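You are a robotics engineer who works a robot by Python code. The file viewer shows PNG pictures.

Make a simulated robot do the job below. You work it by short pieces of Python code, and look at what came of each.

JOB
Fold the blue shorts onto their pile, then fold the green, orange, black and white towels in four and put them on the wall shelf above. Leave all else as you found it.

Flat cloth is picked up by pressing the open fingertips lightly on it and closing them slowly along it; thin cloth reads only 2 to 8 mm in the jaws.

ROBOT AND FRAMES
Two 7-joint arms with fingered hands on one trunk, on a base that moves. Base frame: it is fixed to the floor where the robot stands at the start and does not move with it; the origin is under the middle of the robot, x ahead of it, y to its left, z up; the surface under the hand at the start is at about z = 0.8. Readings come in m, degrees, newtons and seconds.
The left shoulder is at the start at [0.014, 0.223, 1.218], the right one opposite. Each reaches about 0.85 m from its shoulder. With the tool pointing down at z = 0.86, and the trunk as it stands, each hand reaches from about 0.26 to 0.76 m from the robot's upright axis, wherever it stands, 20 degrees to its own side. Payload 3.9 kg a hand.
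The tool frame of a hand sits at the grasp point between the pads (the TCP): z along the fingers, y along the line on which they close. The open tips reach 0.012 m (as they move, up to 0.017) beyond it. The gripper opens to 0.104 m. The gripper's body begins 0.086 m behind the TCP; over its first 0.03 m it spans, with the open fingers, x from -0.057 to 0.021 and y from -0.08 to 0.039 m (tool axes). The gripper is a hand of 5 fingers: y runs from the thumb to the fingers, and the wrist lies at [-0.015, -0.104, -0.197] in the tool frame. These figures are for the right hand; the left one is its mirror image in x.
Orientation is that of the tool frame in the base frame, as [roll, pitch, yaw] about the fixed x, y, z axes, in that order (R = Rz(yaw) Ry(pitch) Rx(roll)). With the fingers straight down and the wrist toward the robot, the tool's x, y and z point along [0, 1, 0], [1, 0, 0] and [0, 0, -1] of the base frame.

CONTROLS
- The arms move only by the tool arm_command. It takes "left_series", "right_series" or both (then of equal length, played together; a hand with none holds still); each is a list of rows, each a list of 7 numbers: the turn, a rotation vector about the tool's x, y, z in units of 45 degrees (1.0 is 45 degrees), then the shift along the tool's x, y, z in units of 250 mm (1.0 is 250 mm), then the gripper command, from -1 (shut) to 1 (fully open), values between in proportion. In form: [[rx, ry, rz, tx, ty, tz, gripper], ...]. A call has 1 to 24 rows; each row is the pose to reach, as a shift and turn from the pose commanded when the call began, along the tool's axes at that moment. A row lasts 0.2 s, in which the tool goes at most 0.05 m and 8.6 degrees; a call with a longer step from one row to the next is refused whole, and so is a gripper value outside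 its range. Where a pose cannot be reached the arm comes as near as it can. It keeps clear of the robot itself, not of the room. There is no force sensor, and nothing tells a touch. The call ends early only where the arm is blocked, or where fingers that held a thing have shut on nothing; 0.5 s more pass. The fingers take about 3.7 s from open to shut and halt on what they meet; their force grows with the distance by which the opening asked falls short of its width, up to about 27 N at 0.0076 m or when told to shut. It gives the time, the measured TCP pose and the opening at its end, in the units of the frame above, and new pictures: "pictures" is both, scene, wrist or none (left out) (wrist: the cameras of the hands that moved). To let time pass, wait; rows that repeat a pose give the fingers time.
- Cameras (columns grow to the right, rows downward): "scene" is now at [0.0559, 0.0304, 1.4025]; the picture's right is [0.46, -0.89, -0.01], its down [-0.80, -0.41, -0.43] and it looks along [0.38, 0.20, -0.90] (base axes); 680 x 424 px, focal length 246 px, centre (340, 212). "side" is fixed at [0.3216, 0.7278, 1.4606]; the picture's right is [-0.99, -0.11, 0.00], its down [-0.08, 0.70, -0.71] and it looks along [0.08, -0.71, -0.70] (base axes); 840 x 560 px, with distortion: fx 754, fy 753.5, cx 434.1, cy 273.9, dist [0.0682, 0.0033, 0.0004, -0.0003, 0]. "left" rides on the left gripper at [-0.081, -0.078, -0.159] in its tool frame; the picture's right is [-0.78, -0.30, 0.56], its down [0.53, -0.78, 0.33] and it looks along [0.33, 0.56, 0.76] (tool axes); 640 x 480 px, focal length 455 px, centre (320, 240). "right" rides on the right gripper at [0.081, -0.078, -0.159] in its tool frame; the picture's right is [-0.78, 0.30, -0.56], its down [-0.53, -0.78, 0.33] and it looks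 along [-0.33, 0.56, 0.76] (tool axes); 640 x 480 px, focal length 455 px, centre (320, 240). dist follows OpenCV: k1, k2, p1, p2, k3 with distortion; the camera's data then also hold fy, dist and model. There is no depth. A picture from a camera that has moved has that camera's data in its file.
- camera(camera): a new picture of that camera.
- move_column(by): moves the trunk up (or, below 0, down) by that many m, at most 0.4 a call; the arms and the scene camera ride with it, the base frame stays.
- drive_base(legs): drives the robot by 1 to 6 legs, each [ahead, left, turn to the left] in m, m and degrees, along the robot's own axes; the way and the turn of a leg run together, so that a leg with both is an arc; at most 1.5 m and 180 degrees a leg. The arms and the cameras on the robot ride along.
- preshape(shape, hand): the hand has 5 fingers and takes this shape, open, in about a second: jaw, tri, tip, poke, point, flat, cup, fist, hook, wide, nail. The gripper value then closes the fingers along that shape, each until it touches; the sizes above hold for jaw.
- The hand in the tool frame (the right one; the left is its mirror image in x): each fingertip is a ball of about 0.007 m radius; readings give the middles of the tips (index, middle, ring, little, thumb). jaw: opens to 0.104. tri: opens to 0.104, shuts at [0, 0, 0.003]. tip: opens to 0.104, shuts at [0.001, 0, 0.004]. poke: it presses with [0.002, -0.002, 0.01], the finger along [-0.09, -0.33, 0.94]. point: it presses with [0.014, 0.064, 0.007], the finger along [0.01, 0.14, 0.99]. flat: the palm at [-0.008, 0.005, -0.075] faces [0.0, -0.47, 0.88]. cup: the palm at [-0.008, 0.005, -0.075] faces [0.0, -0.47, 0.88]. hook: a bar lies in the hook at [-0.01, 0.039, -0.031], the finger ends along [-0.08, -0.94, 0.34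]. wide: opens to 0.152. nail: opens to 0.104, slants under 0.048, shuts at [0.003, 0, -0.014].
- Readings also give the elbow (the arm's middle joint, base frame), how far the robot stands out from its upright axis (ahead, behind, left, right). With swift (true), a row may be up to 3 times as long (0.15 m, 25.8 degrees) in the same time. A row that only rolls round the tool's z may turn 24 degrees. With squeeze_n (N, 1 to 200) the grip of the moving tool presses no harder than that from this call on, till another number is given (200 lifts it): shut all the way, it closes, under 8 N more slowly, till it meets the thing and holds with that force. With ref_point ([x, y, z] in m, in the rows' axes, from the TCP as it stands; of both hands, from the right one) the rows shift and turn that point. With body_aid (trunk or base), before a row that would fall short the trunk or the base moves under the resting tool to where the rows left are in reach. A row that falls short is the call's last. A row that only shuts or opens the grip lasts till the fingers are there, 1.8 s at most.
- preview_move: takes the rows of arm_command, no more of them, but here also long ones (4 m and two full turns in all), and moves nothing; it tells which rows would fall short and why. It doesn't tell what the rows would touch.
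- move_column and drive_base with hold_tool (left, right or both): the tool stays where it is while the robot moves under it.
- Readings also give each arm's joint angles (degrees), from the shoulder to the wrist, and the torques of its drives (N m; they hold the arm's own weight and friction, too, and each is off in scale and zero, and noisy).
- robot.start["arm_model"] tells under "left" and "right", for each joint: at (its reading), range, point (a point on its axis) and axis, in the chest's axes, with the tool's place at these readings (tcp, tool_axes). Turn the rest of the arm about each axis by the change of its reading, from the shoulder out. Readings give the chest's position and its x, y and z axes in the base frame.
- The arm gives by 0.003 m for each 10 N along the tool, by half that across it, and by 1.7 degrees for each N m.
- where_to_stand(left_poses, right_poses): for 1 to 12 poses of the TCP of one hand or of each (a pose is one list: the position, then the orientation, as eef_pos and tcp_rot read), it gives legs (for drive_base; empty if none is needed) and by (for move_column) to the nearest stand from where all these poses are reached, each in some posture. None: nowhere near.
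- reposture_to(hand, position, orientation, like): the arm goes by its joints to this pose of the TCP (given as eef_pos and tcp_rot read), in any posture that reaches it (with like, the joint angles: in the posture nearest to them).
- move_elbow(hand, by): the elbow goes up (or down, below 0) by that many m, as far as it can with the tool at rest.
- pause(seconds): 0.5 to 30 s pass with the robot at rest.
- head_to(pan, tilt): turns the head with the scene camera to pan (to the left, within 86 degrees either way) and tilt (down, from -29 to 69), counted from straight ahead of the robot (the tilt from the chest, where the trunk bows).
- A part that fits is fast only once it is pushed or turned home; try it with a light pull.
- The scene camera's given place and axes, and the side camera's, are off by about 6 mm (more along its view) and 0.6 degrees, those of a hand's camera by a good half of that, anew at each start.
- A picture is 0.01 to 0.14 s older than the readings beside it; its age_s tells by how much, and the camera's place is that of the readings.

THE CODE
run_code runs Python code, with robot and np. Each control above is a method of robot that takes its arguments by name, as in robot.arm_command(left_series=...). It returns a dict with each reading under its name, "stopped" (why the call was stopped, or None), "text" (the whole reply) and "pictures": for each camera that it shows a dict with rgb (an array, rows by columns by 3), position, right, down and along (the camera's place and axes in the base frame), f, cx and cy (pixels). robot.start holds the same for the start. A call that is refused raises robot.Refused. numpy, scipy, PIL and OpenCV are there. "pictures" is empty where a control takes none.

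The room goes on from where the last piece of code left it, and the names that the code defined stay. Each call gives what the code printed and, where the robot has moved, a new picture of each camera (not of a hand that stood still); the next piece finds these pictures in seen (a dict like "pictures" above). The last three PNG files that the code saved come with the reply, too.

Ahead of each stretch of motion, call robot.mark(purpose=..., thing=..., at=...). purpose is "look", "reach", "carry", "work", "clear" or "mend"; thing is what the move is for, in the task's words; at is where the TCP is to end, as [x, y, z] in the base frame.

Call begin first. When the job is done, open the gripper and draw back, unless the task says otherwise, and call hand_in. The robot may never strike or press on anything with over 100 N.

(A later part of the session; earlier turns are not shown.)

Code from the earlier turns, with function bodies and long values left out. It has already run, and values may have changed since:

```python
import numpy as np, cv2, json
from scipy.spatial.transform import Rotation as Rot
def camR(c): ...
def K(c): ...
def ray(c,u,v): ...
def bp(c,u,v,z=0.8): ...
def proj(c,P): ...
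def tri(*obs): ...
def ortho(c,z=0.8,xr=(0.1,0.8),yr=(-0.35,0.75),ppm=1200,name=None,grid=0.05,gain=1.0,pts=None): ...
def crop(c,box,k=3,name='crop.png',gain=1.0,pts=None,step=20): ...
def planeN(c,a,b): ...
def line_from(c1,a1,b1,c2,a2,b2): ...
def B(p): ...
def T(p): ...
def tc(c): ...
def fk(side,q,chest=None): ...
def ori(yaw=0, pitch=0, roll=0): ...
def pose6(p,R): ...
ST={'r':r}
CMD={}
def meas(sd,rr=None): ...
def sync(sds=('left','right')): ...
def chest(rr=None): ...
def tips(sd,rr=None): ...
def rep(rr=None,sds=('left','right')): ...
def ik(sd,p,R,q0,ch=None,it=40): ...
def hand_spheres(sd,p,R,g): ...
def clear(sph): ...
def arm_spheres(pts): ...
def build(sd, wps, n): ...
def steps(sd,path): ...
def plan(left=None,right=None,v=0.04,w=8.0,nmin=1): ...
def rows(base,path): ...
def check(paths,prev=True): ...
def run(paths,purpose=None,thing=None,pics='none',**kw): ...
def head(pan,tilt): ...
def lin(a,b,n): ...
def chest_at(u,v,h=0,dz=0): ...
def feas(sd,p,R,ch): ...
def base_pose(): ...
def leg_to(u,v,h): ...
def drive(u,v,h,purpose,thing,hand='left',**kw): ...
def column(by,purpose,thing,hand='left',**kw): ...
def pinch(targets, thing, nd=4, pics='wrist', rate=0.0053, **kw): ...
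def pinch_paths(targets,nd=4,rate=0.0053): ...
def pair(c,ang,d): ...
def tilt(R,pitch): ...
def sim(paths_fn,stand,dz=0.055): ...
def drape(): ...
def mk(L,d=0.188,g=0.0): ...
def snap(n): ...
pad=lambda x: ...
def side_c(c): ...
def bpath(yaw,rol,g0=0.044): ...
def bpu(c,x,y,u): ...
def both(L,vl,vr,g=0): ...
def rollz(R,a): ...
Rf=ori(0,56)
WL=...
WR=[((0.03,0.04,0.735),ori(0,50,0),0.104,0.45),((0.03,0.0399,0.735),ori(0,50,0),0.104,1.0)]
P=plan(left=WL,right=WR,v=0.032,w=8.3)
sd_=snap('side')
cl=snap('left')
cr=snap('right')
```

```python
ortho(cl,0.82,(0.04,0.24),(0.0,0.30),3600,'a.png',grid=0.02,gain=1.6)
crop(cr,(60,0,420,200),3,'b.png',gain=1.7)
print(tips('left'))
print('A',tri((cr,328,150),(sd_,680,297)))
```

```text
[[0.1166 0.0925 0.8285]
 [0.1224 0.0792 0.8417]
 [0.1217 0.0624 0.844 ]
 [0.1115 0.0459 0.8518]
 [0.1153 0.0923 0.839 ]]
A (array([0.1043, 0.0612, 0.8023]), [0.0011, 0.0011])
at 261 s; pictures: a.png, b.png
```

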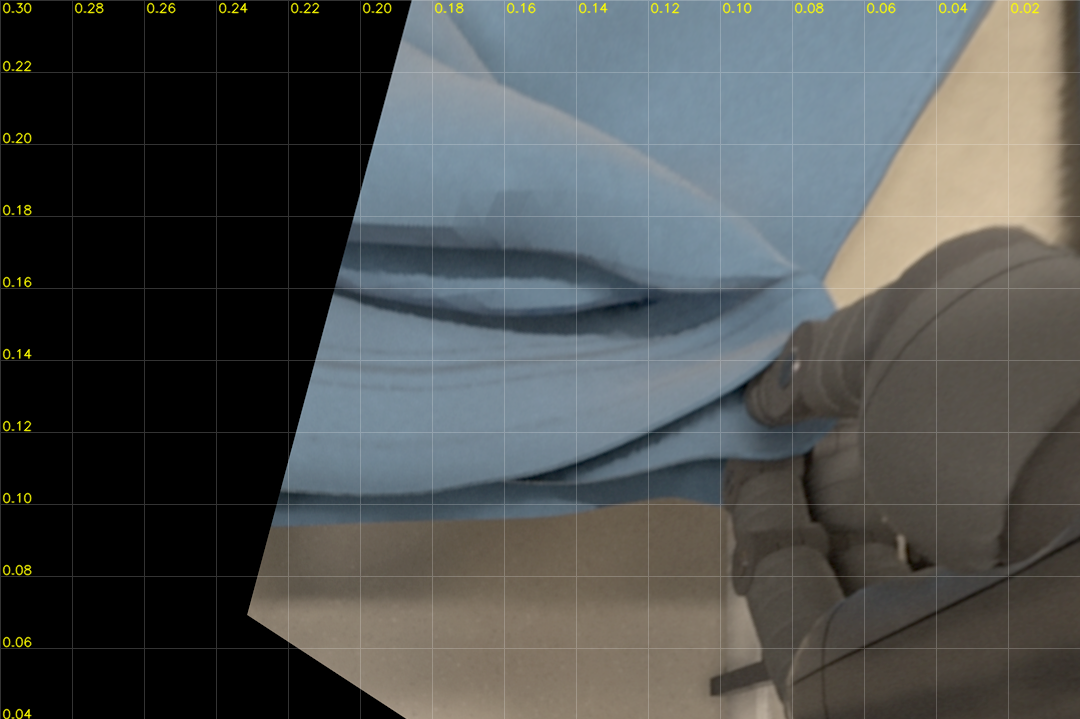

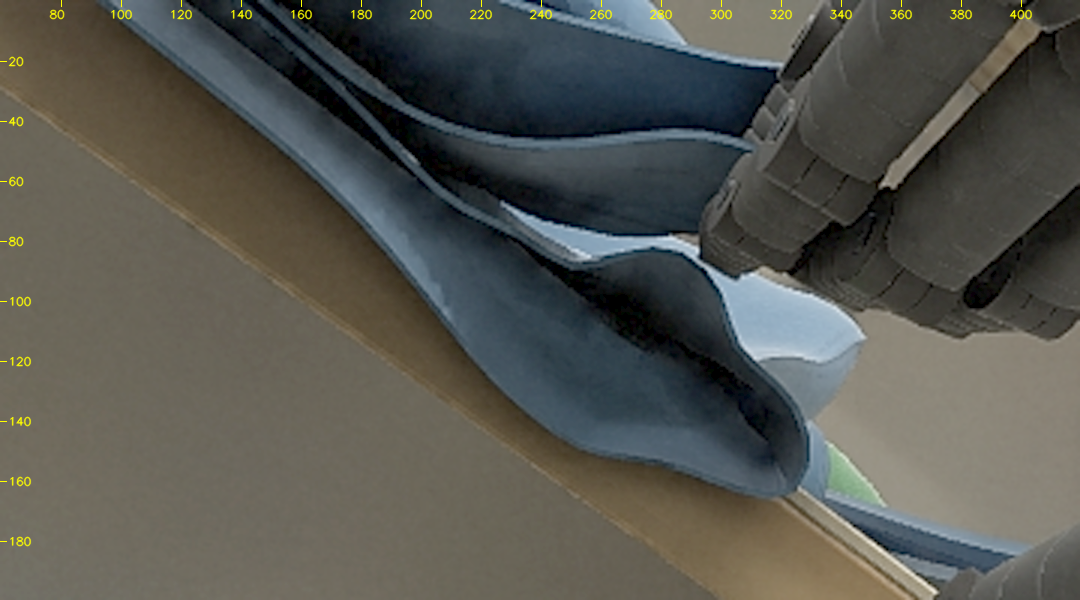

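```python
p,R,g=CMD['left']
a0=(p+[-0.003,-0.009,0.0],R,0.0)
a=(a0[0]-R[:,1]*0.005,R,0.016)
b=(a[0]+[-0.008,0.008,0.0],R,0.02)
c=(a[0]+[-0.05,0.014,0.014],R,0.024)
P={'left':lin((p,R,0.0),a0,2)+lin(a0,a,3)+[a]+lin(a,b,2)+lin(b,c,3)}
check(P,prev=False)
rr=run(P,'clear','blue shorts');rep(sds=['left'])
sd_=snap('side');cl=snap('left');cr=snap('right')
ortho(cl,0.82,(0.04,0.24),(0.0,0.30),3600,'a.png',grid=0.02,gain=1.6)
crop(cr,(60,0,420,200),3,'b.png',gain=1.7)
crop(sd_,(580,220,820,460),4,'c.png',gain=1.3)
```

```text
left 11 rows ikerr 0.0001 q [  85.  -12. -126.   84.   63.  -54.  -60.] elbow [-0.02   0.345  1.236] {'table': (0.075, 'f')}
t 263.2 stopped None base [-0.3455  0.2049] 0.0 chest [-0.3748  0.2034  1.274 ]
  left p [0.0691 0.0958 0.861 ] err [ 0.0004 -0.0001 -0.0001] rot err 0.0 gap 0.0211 elbow [-0.0356  0.3908  1.145 ]
    q [67.6, -3.1, -105.3, 84.5, 47.4, -71.0, -73.3] tq [19.05, -5.01, 6.23, 1.8, -0.43, 0.39, -0.03]
at 263 s; pictures: scene, left, side, a.png, b.png, c.png
```

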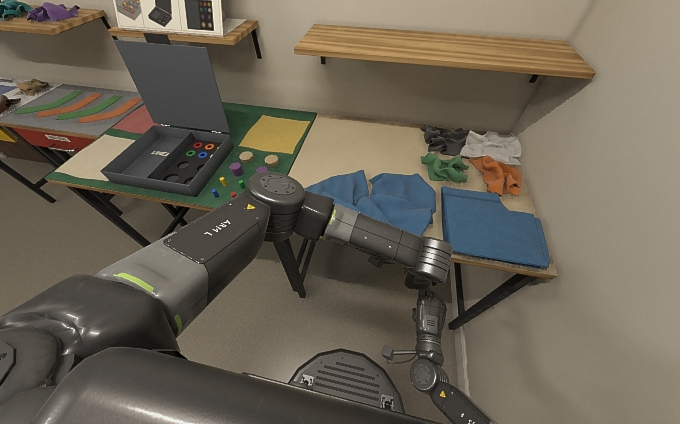

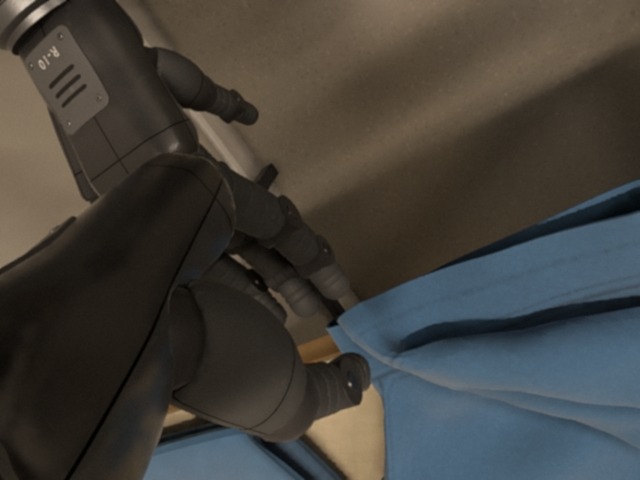

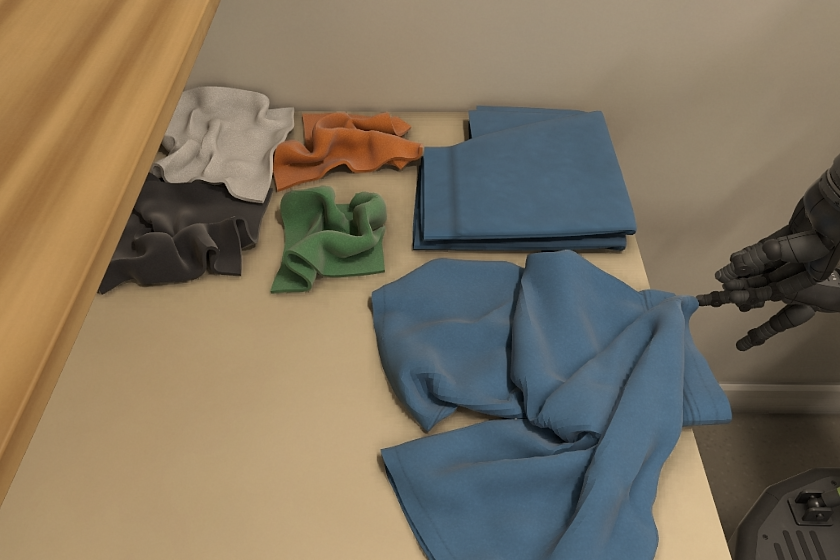

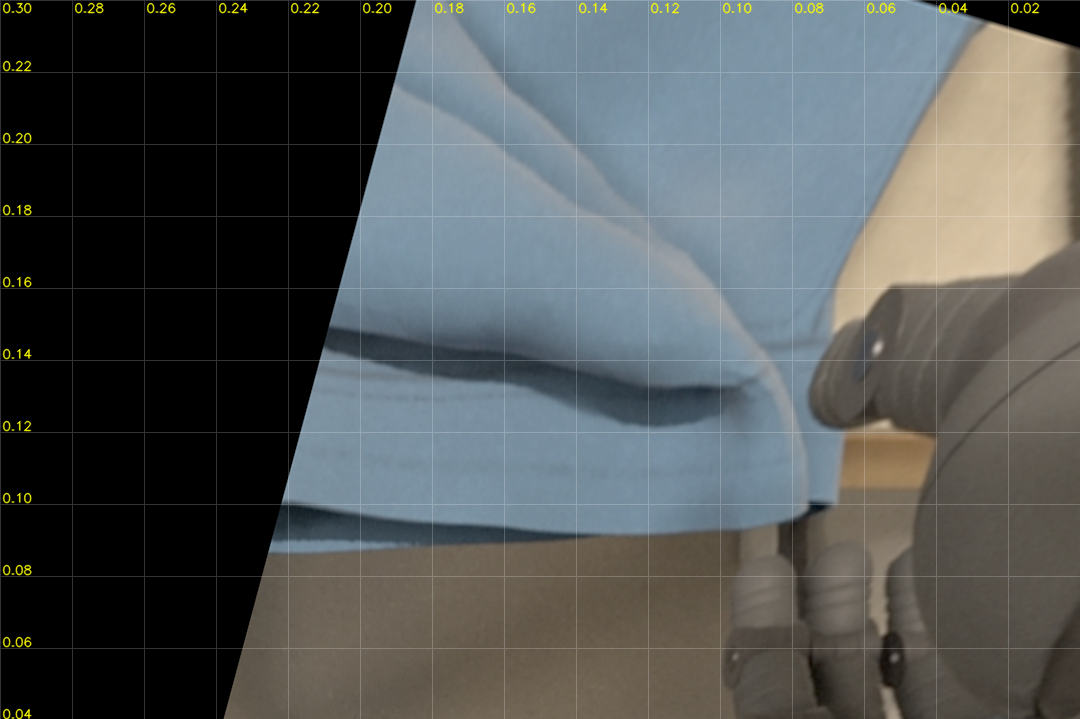

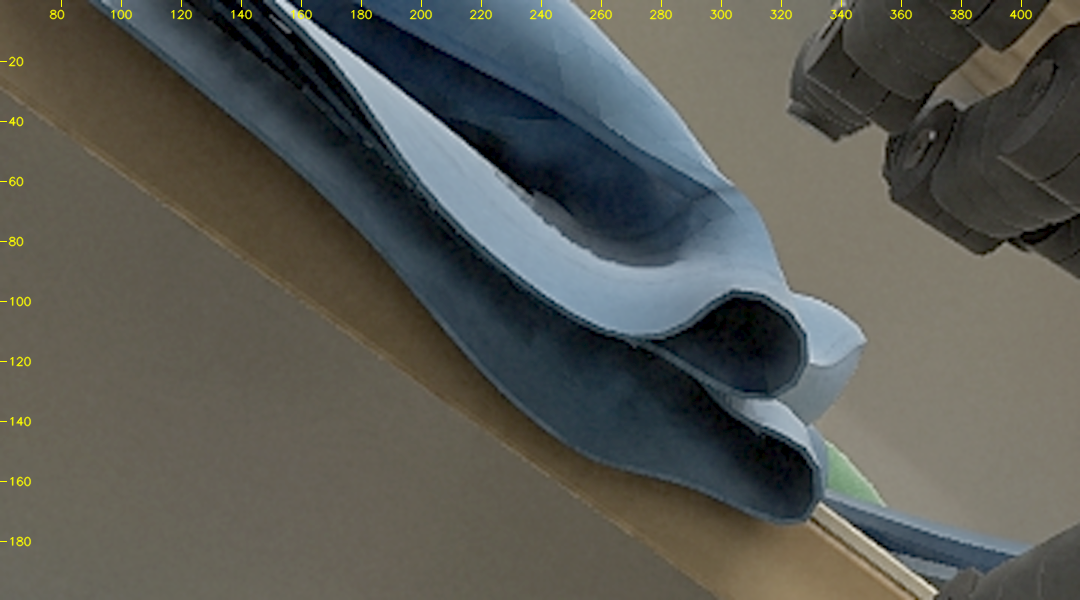

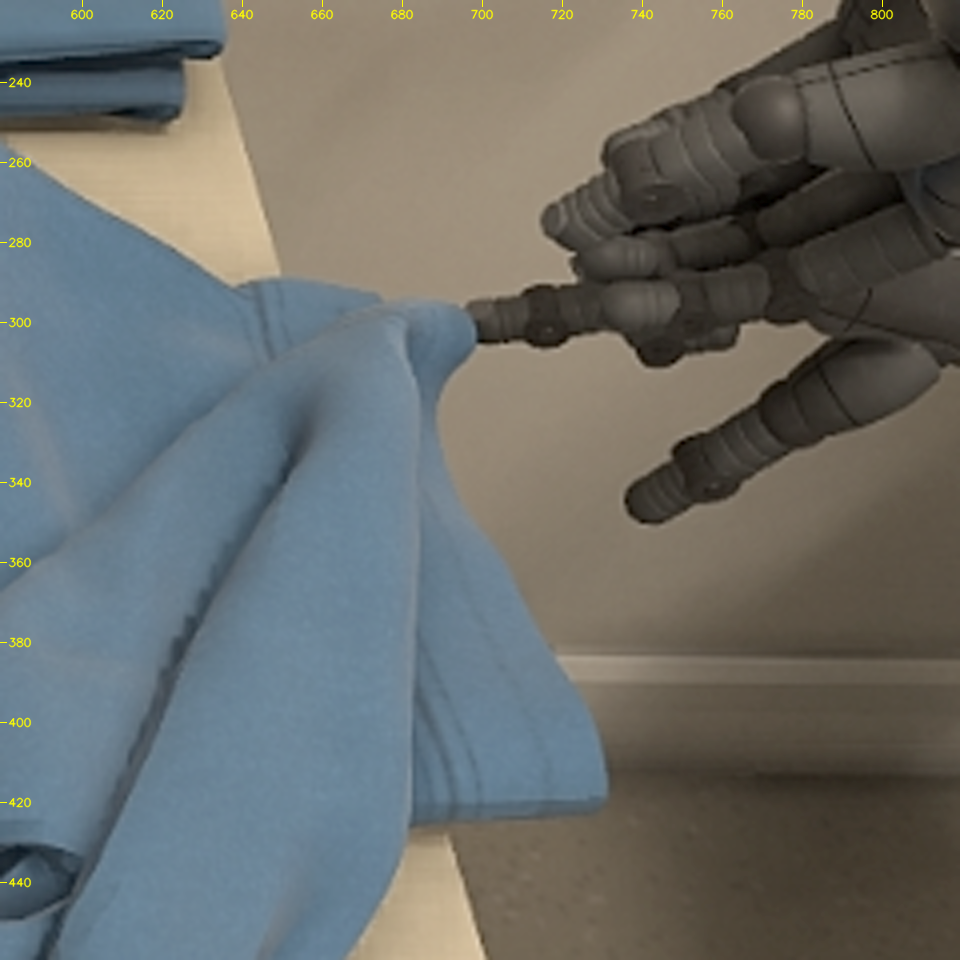

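```python
print(bp(sd_,731,420,0.805),bp(sd_,731,420,0.815), tri((cr,328,115),(sd_,697,303)))
robot.mark(purpose='reach',thing='blue shorts',at=[float(x) for x in B(CMD['right'][0]).round(4)])
rr=robot.preshape(shape='jaw',hand='right');ST['r']=rr
RL=ori(0,64,-18);RR=ori(0,64,18)
Rf=ori(0,56)
WL=[((0.055,0.15,0.875),rollz(Rf,125),0.035,0.27),((0.05,0.22,0.86),rollz(ori(0,60,-8),65),0.05,0.6),((0.062,0.235,0.808),RL,0.056,1.0)]
WR=[((0.03,0.04,0.738),ori(0,52,2),0.09,0.3),((0.04,0.06,0.77),ori(0,58,12),0.07,0.7),((0.062,0.088,0.806),RR,0.056,1.0)]
P=plan(left=WL,right=WR,v=0.035,w=8.4);check(P)
```

```text
[0.0969 0.2385 0.805 ] [0.1016 0.2453 0.815 ] (array([0.09  , 0.077 , 0.8125]), [0.0039, 0.0039])
left 27 rows ikerr 0.0003 q [-14. -10.  -8.  74. -17.  41.  11.] elbow [-0.397  0.367  0.958] {}
right 27 rows ikerr 0.0001 q [   3.   29.  -59.   77. -117.  -57.  154.] elbow [-0.309 -0.163  0.98 ] {}
hand-hand (np.float64(0.027218176661781238), 'cam', 'cam')
preview: every row is in reach
left fingertips at the last pose, as now bent (base frame): [[0.046, 0.235, 0.823], [0.048, 0.251, 0.821], [0.047, 0.268, 0.821], [0.04, 0.286, 0.825], [0.029, 0.24, 0.788]]
right fingertips at the last pose, as now bent (base frame): [[0.077, 0.104, 0.853], [0.084, 0.089, 0.853], [0.087, 0.073, 0.847], [0.078, 0.052, 0.851], [0.027, 0.093, 0.751]]
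at 264 s; pictures: scene, side
```

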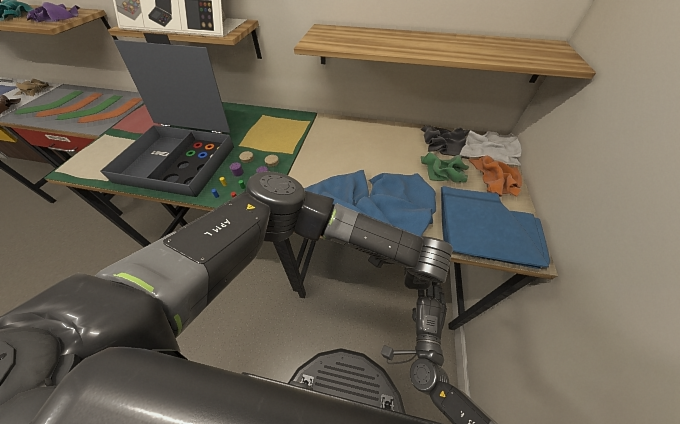

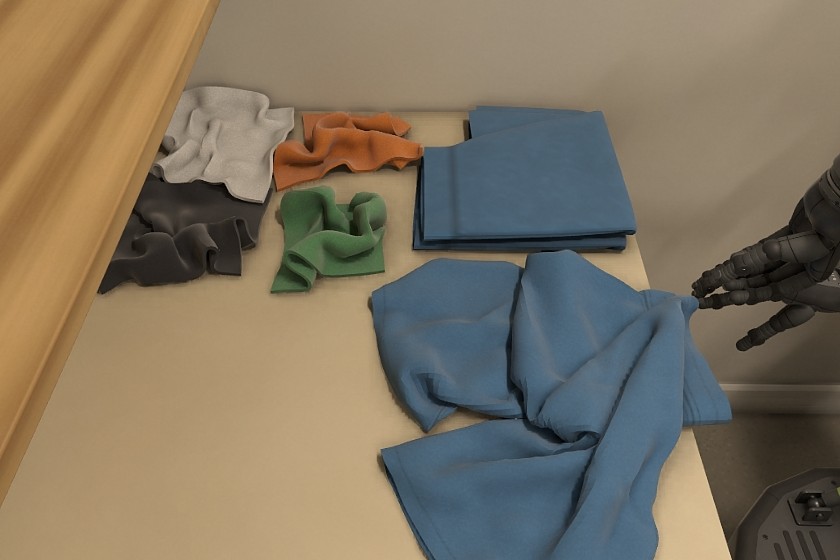

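```python
def qtrace(P,sd,step=3):
    q=ST['r'][sd+'_joint angles'];out=[]
    for i,(p,R,g) in enumerate(P[sd]):
        q,e=ik(sd,p,R,q)
        if i%step==0 or i==len(P[sd])-1: out.append(q.round(0).astype(int).tolist())
    for o in out:print('   ',o)
RL=ori(0,62,-20);RR=ori(0,62,20)
WR=[((0.03,0.04,0.738),ori(0,52,2),0.09,0.3),((0.04,0.06,0.77),ori(0,58,12),0.07,0.7),((0.062,0.086,0.806),RR,0.056,1.0)]
for pit in (30,):
  WL=[((0.06,0.15,0.875),rollz(ori(0,(56+pit)/2),125),0.035,0.25),((0.055,0.21,0.865),rollz(ori(0,pit,0),70),0.05,0.52),((0.05,0.228,0.83),rollz(ori(0,pit+12,-8),25),0.055,0.78),((0.062,0.226,0.808),RL,0.056,1.0)]
  P=plan(left=WL,right=WR,v=0.035,w=8.4);check(P);qtrace(P,'left')
```

```text
left 31 rows ikerr 0.0003 q [-15. -14.  -3.  75. -30.  40.  22.] elbow [-0.399  0.345  0.963] {}
right 31 rows ikerr 0.0001 q [   3.   31.  -59.   79. -116.  -55.  156.] elbow [-0.308 -0.172  0.985] {}
hand-hand (np.float64(0.03255291726241337), 'cam', 'cam')
preview: every row is in reach
left fingertips at the last pose, as now bent (base frame): [[0.047, 0.226, 0.823], [0.05, 0.242, 0.82], [0.05, 0.259, 0.82], [0.043, 0.277, 0.824], [0.029, 0.231, 0.788]]
right fingertips at the last pose, as now bent (base frame): [[0.078, 0.102, 0.852], [0.086, 0.088, 0.851], [0.089, 0.072, 0.846], [0.081, 0.051, 0.849], [0.026, 0.091, 0.752]]
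    [67, -1, -104, 86, 47, -70, -71]
    [65, 6, -100, 92, 46, -66, -63]
    [61, 15, -95, 99, 43, -59, -54]
    [54, 23, -88, 105, 37, -52, -41]
    [43, 30, -79, 109, 26, -47, -22]
    [28, 32, -66, 112, 12, -44, -3]
    [8, 28, -52, 110, -11, -32, 13]
    [-12, 12, -32, 104, -34, -14, 24]
    [-19, -4, -16, 95, -41, 10, 26]
    [-18, -11, -7, 84, -36, 28, 23]
    [-15, -14, -3, 75, -30, 40, 22]
at 264 s; pictures: scene, side
```

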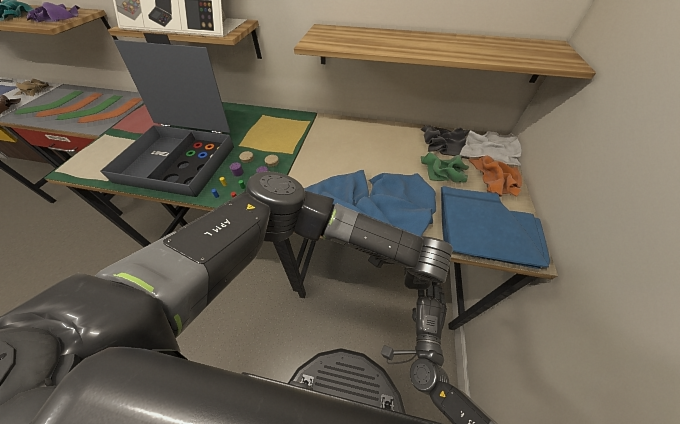

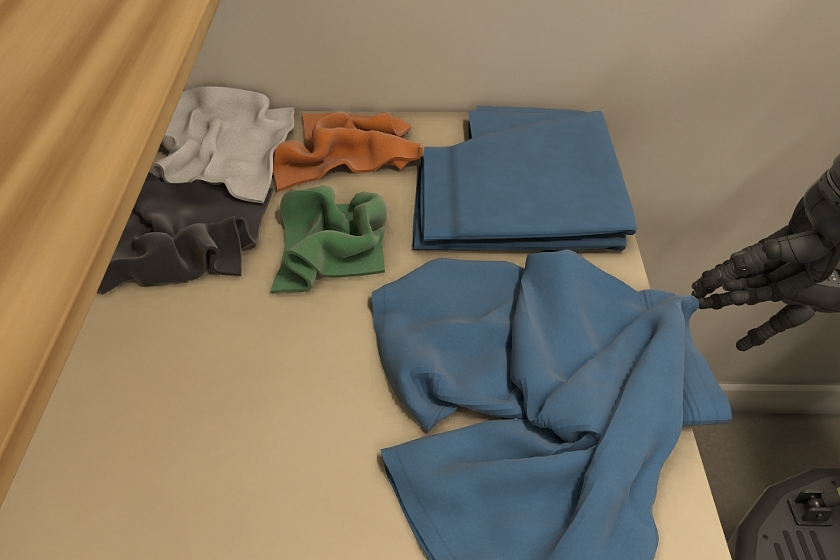

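```python
WL=[((0.06,0.15,0.875),rollz(ori(0,50),125),0.035,0.27),((0.055,0.215,0.86),rollz(ori(0,48,-6),65),0.05,0.6),((0.062,0.226,0.808),RL,0.056,1.0)]
P=plan(left=WL,right=WR,v=0.035,w=8.4);check(P)
rr=run(P,'reach','blue shorts');rep()
sd_=snap('side');cl=snap('left');cr=snap('right')
crop(cl,(200,100,640,440),2,'a.png',gain=1.6);crop(cr,(0,100,440,440),2,'b.png',gain=1.6)
crop(sd_,(600,220,840,500),4,'c.png',gain=1.3,pts=np.r_[tips('left'),tips('right')])
```

```text
left 27 rows ikerr 0.0000 q [-14.  -7. -13.  75. -11.  37.  10.] elbow [-0.396  0.382  0.955] {}
right 27 rows ikerr 0.0001 q [   3.   31.  -59.   79. -116.  -55.  156.] elbow [-0.308 -0.172  0.985] {}
hand-hand (np.float64(0.03255291726241337), 'cam', 'cam')
preview: every row is in reach
left fingertips at the last pose, as now bent (base frame): [[0.047, 0.226, 0.823], [0.05, 0.242, 0.82], [0.05, 0.259, 0.82], [0.043, 0.277, 0.824], [0.029, 0.231, 0.788]]
right fingertips at the last pose, as now bent (base frame): [[0.078, 0.102, 0.852], [0.086, 0.088, 0.851], [0.089, 0.072, 0.846], [0.081, 0.051, 0.849], [0.026, 0.091, 0.752]]
t 272.0 stopped None base [-0.3455  0.2049] 0.0 chest [-0.376   0.2039  1.2735]
  left p [0.0632 0.2257 0.8074] err [ 0.0012 -0.0003 -0.0006] rot err 0.2 gap 0.0549 elbow [-0.388   0.4081  0.951 ]
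    q [-12.5, -2.3, -19.6, 75.0, 2.4, 36.6, 0.8] tq [4.54, -4.28, -0.95, 8.14, -0.22, 1.6, 0.05]
  right p [0.0628 0.0861 0.8054] err [ 0.0008  0.0001 -0.0006] rot err 0.3 gap 0.0563 elbow [-0.3088 -0.1691  0.984 ]
    q [3.1, 30.4, -58.5, 78.7, -116.8, -54.4, 156.0] tq [5.26, 2.52, 2.67, 4.94, -0.62, -1.03, 0.0]
at 272 s; pictures: scene, right, left, side, a.png, b.png, c.png
```

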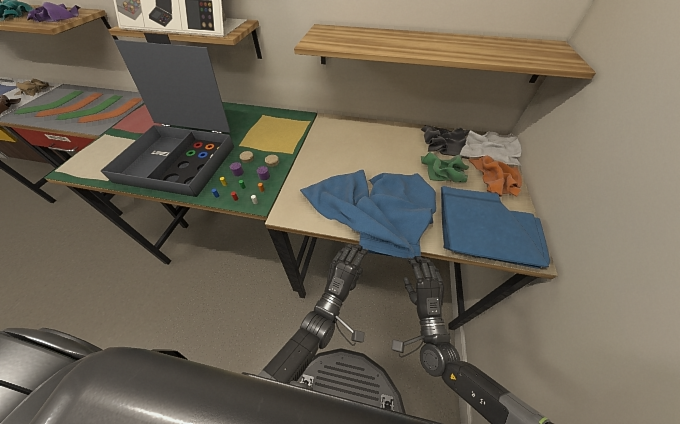

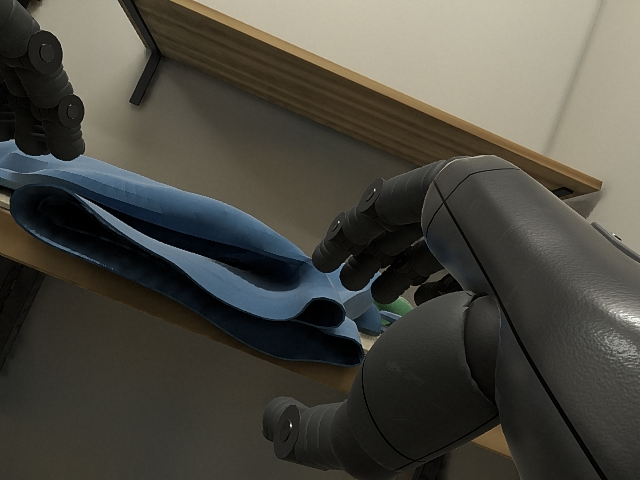

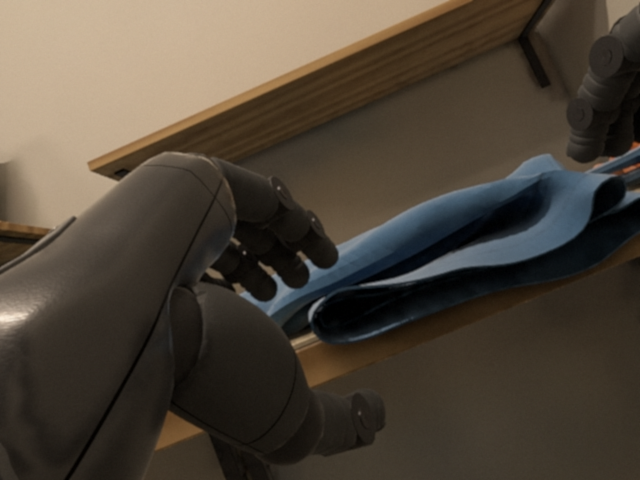

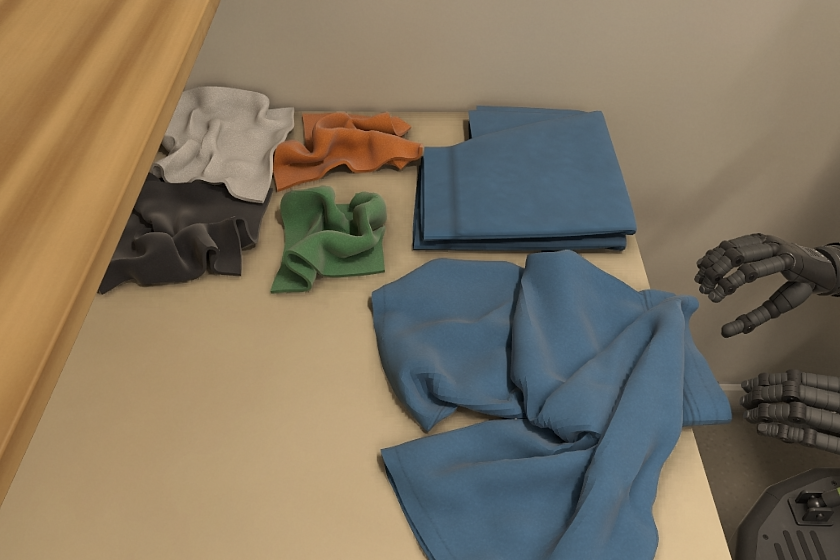

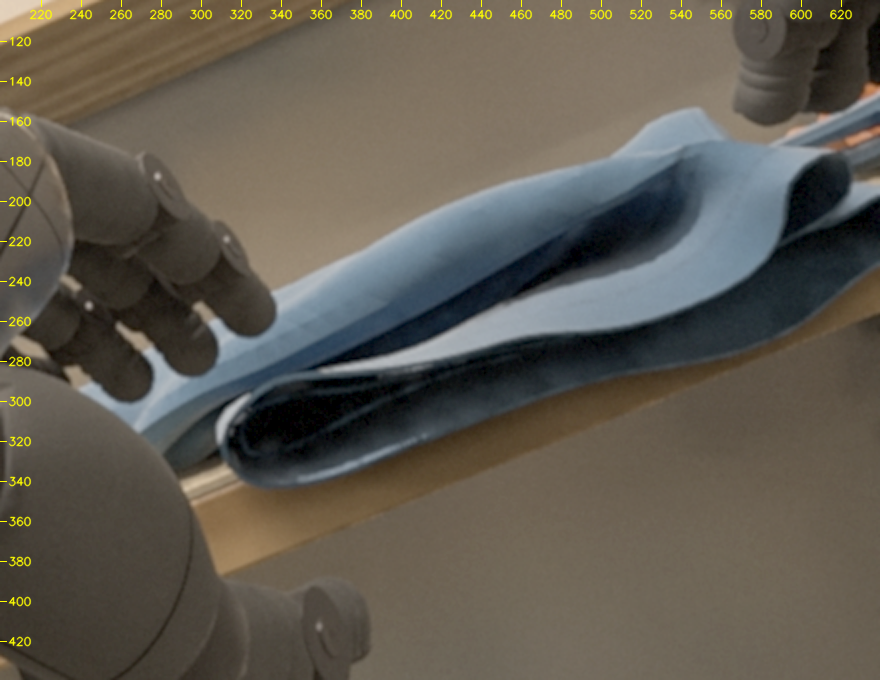

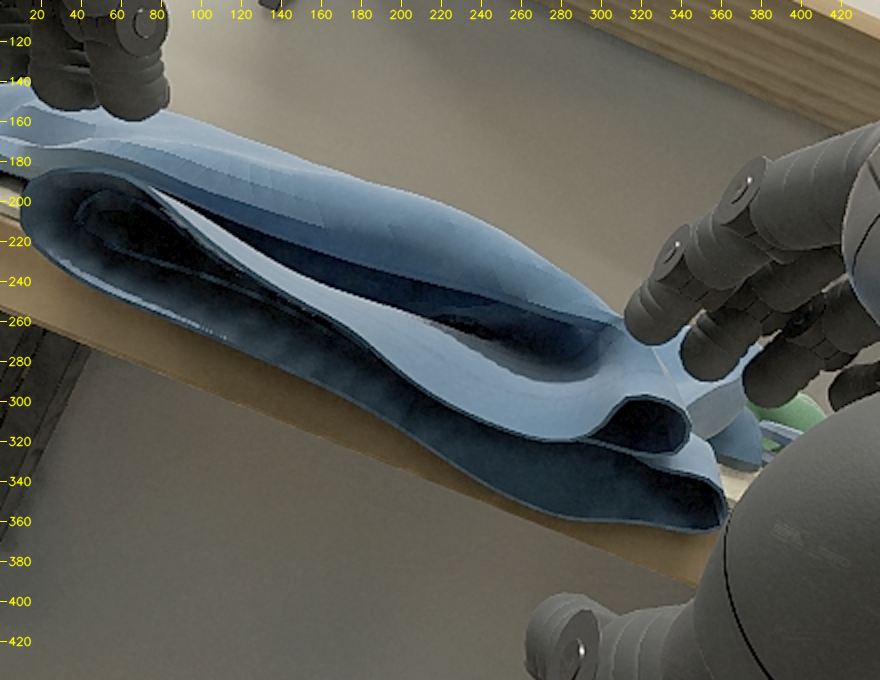

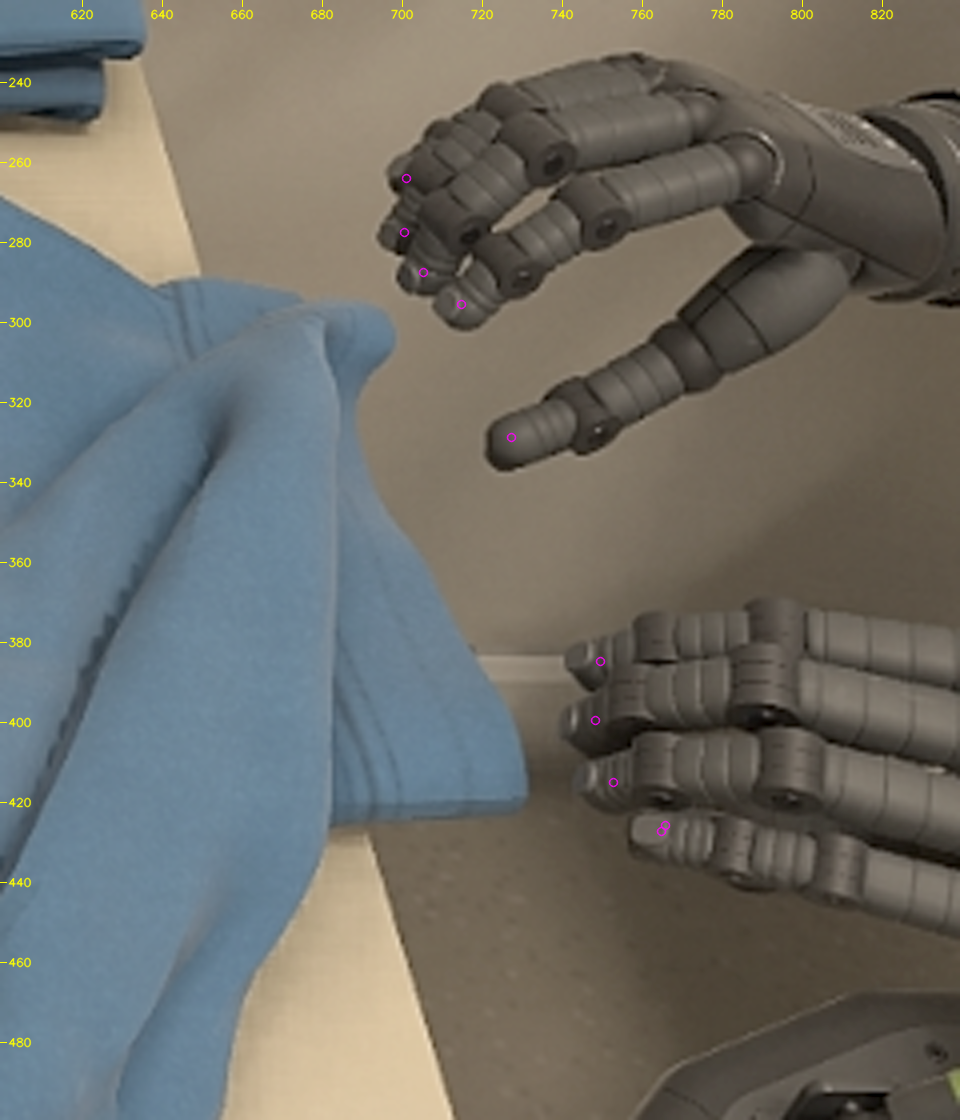

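```python
print('B loop',tri((cl,609,195),(cr,322,312),(sd_,695,304)))
print('fold',tri((cl,308,316),(cr,10,205),(sd_,730,421)))
print('inner fold',tri((cl,318,320),(cr,40,210)))
print('table edge',bp(cl,300,348,0.801),bp(cr,366,352,0.801))
```

```text
B loop (array([0.0941, 0.0814, 0.8101]), [0.001, 0.001, 0.0002])
fold (array([0.0981, 0.2382, 0.8056]), [0.0068, 0.0058, 0.0016])
inner fold (array([0.1181, 0.2353, 0.8045]), [0.0029, 0.0029])
table edge [0.0804 0.2432 0.801 ] [0.0756 0.0578 0.801 ]
at 272 s; pictures: none, as the robot has not moved
```

```python
aL=(np.array([0.116,0.225,0.806]),RL,0.046);bL=(np.array([0.123,0.225,0.808]),RL,0.0)
aR=(np.array([0.110,0.088,0.805]),RR,0.046);bR=(np.array([0.119,0.088,0.808]),RR,0.0)
P={'left':build('left',[aL],4)+lin(aL,bL,8)+[bL]*2,'right':build('right',[aR],4)+lin(aR,bR,8)+[bR]*2}
check(P)
rr=run(P,'reach','blue shorts');rep()
print(rr['left_fingertips'],rr['right_fingertips'])
sd_=snap('side');cl=snap('left');cr=snap('right')
crop(cl,(200,100,640,440),2,'a.png',gain=1.6);crop(cr,(0,100,440,440),2,'b.png',gain=1.6)
```

```text
left 14 rows ikerr 0.0002 q [ -3.  -3. -19.  66.   3.  36.   3.] elbow [-0.333  0.401  0.947] {'table': (0.04, 'f')}
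right 14 rows ikerr 0.0003 q [  11.   27.  -59.   71. -116.  -51.  160.] elbow [-0.271 -0.154  0.982] {'table': (0.043, 'f'), 'pile': (0.057, 'f')}
hand-hand (np.float64(0.029617693978333817), 'cam', 'cam')
preview: every row is in reach
left fingertips at the last pose, as now bent (base frame): [[0.115, 0.233, 0.837], [0.118, 0.249, 0.834], [0.118, 0.267, 0.834], [0.111, 0.283, 0.838], [0.083, 0.235, 0.775]]
right fingertips at the last pose, as now bent (base frame): [[0.125, 0.111, 0.837], [0.133, 0.095, 0.836], [0.136, 0.079, 0.835], [0.134, 0.061, 0.839], [0.094, 0.101, 0.774]]
t 275.3 stopped None base [-0.3455  0.2049] 0.0 chest [-0.3771  0.2042  1.2738]
  left p [0.1238 0.225  0.8095] err [ 0.0008 -0.      0.0015] rot err 0.3 gap 0.0 elbow [-0.3272  0.412   0.947 ]
    q [-1.9, -1.5, -22.2, 66.2, 9.4, 36.0, -1.5] tq [6.36, -4.05, -0.29, 5.83, -0.17, 0.38, 0.01]
  right p [0.1187 0.0881 0.8101] err [-0.0003  0.0001  0.0021] rot err 0.4 gap 0.0 elbow [-0.2708 -0.1535  0.982 ]
    q [10.4, 27.3, -58.5, 71.8, -116.2, -51.2, 159.4] tq [6.13, 2.66, 2.73, 2.73, 0.1, -0.16, -0.08]
[[-0.0058, 0.0068, 0.0052], [0.0115, 0.0099, 0.0052], [0.0279, 0.0016, 0.0012], [0.0422, 0.0001, -0.0124], [0.0001, -0.0108, 0.0042]] [[0.0073, 0.0067, 0.0045], [-0.0106, 0.0058, 0.0052], [-0.0284, 0.0023, 0.0006], [-0.0429, 0.0026, -0.0124], [-0.0002, -0.0104, 0.0054]]
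at 275 s; pictures: scene, right, left, side, a.png, b.png
```

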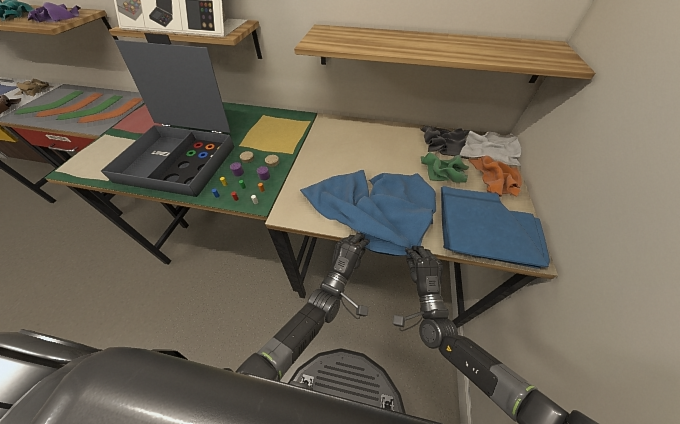

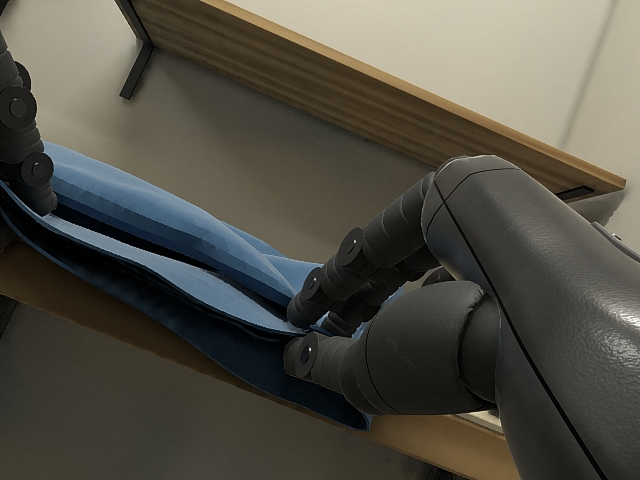

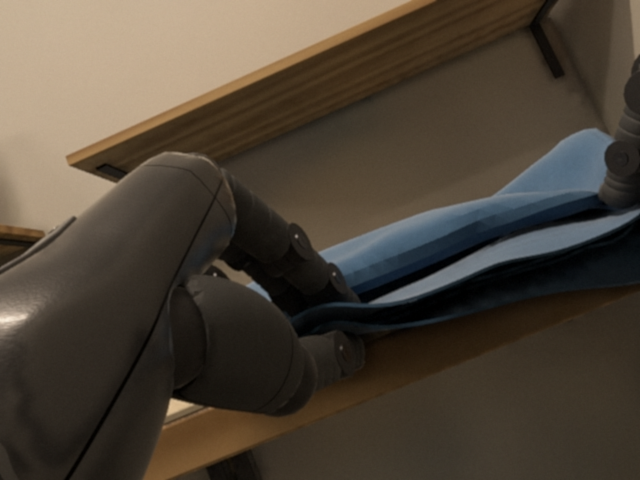

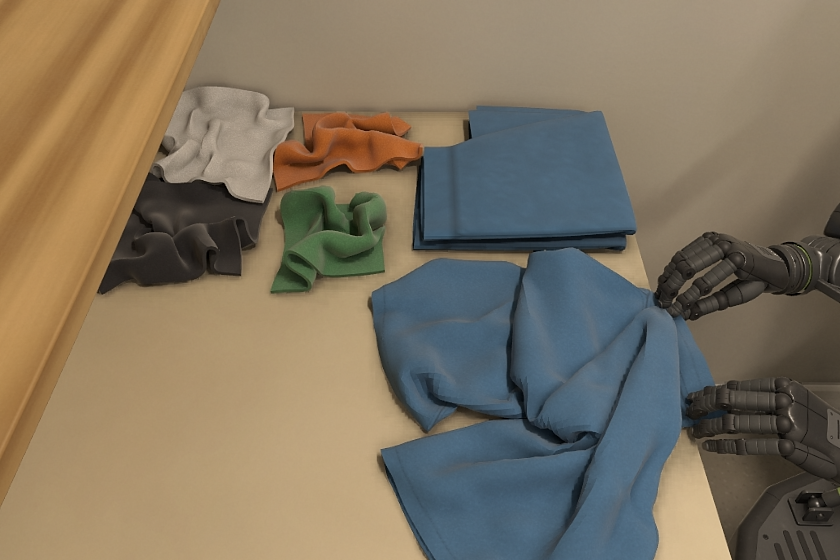

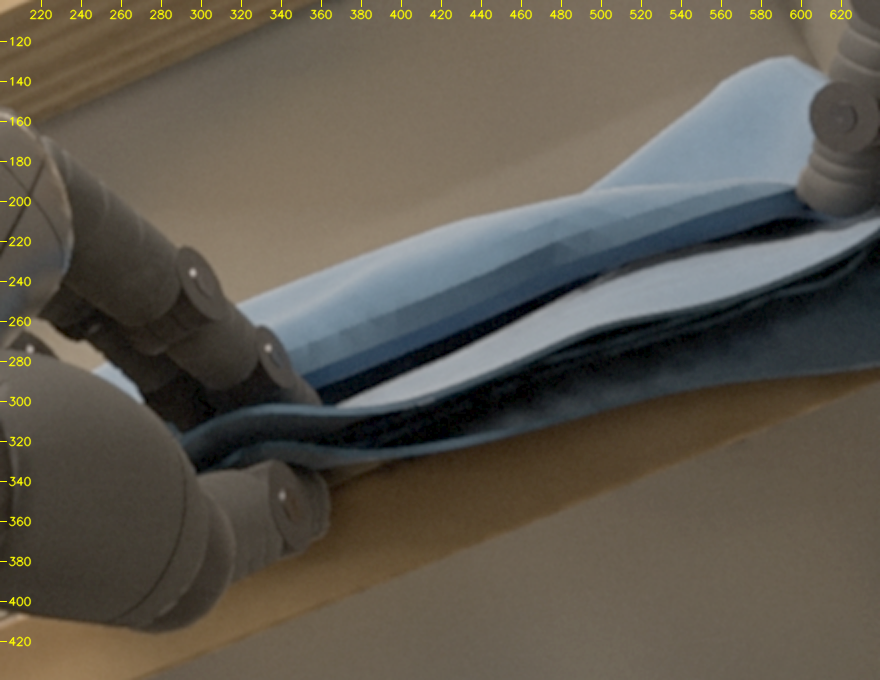

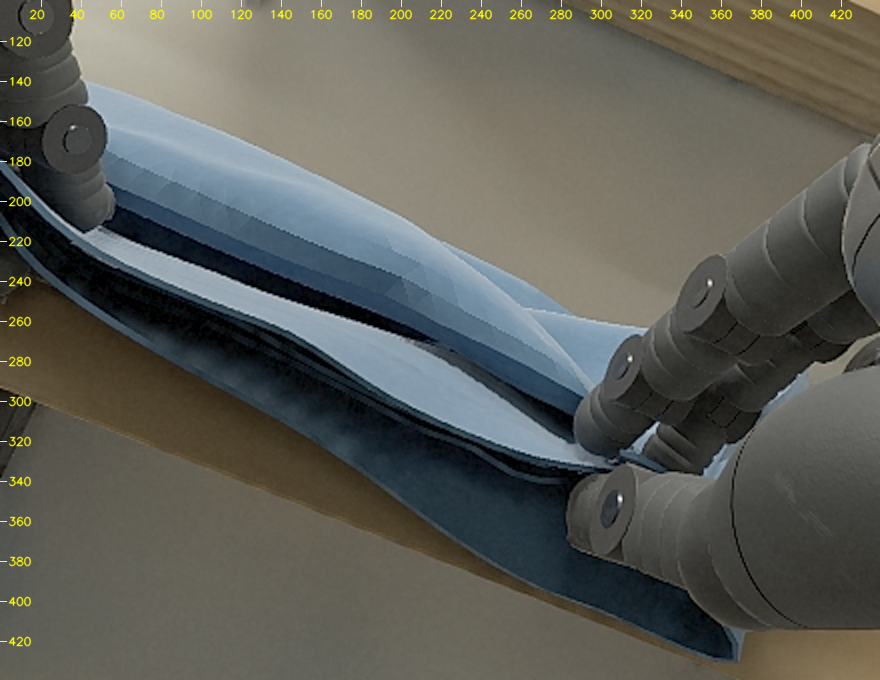

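```python
def two(L,d=0.139,roll=20,g=0.0):
    WL=[];WR=[]
    for w in L:
        u,v,z,pit=w[:4];dz=w[4] if len(w)>4 else 0
        WL.append(((u,v+d/2,z-dz/2),ori(0,pit,-roll),g));WR.append(((u,v-d/2,z+dz/2),ori(0,pit,roll),g))
    return WL,WR
WL,WR=two([(0.125,0.157,0.85,58),(0.17,0.165,0.97,45)])
P=plan(left=WL,right=WR,v=0.03);check(P)
rr=run(P,'carry','blue shorts');rep()
print(rr['left_fingertips'],rr['right_fingertips'])
sd_=snap('side');cl=snap('left');cr=snap('right')
crop(cl,(200,200,640,480),2,'a.png',gain=1.6);crop(cr,(140,220,440,480),4,'b.png',gain=1.6)
```

```text
left 8 rows ikerr 0.0000 q [ -1. -11. -11. 106.   8. -24.  -5.] elbow [-0.323  0.36   0.954] {'table': (0.048, 'f')}
right 8 rows ikerr 0.0002 q [ 18.  37. -47. 109. -36. -34.  89.] elbow [-0.241 -0.205  1.022] {'table': (0.05, 'f'), 'wall': (0.073, 'elbow'), 'pile': (0.056, 'f')}
hand-hand (np.float64(0.030263165099568973), 'cam', 'cam')
preview: every row is in reach
left fingertips at the last pose, as now bent (base frame): [[0.15, 0.246, 0.972], [0.153, 0.263, 0.969], [0.147, 0.279, 0.962], [0.14, 0.296, 0.968], [0.137, 0.251, 0.959]]
right fingertips at the last pose, as now bent (base frame): [[0.163, 0.124, 0.972], [0.169, 0.108, 0.968], [0.17, 0.09, 0.963], [0.167, 0.071, 0.968], [0.154, 0.116, 0.958]]
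t 278.2 stopped None base [-0.3455  0.2049] 0.0 chest [-0.3745  0.2037  1.2738]
  left p [0.1711 0.2342 0.9686] err [ 0.0011 -0.0003 -0.0014] rot err 0.3 gap 0.0 elbow [-0.3159  0.3875  0.949 ]
    q [0.0, -6.1, -15.3, 106.3, 0.6, -23.8, 7.5] tq [10.83, -4.95, -0.79, 9.98, -0.02, 1.86, -0.01]
  right p [0.1707 0.0959 0.9687] err [ 0.0007  0.0004 -0.0013] rot err 0.1 gap 0.0 elbow [-0.2367 -0.2068  1.024 ]
    q [18.5, 37.8, -47.9, 109.7, -36.7, -34.6, 90.5] tq [8.61, 3.96, 5.48, 5.93, -0.84, 0.1, -0.04]
[[-0.0076, 0.0069, 0.0049], [0.0125, 0.0065, 0.0031], [0.027, -0.0015, -0.0015], [0.0422, 0.0001, -0.0124], [-0.0005, -0.0109, 0.0042]] [[0.0062, 0.006, 0.005], [-0.0136, 0.0029, 0.005], [-0.0256, -0.0039, -0.0016], [-0.0429, 0.0026, -0.0124], [-0.0003, -0.0063, 0.0026]]
at 278 s; pictures: scene, right, left, side, a.png, b.png
```

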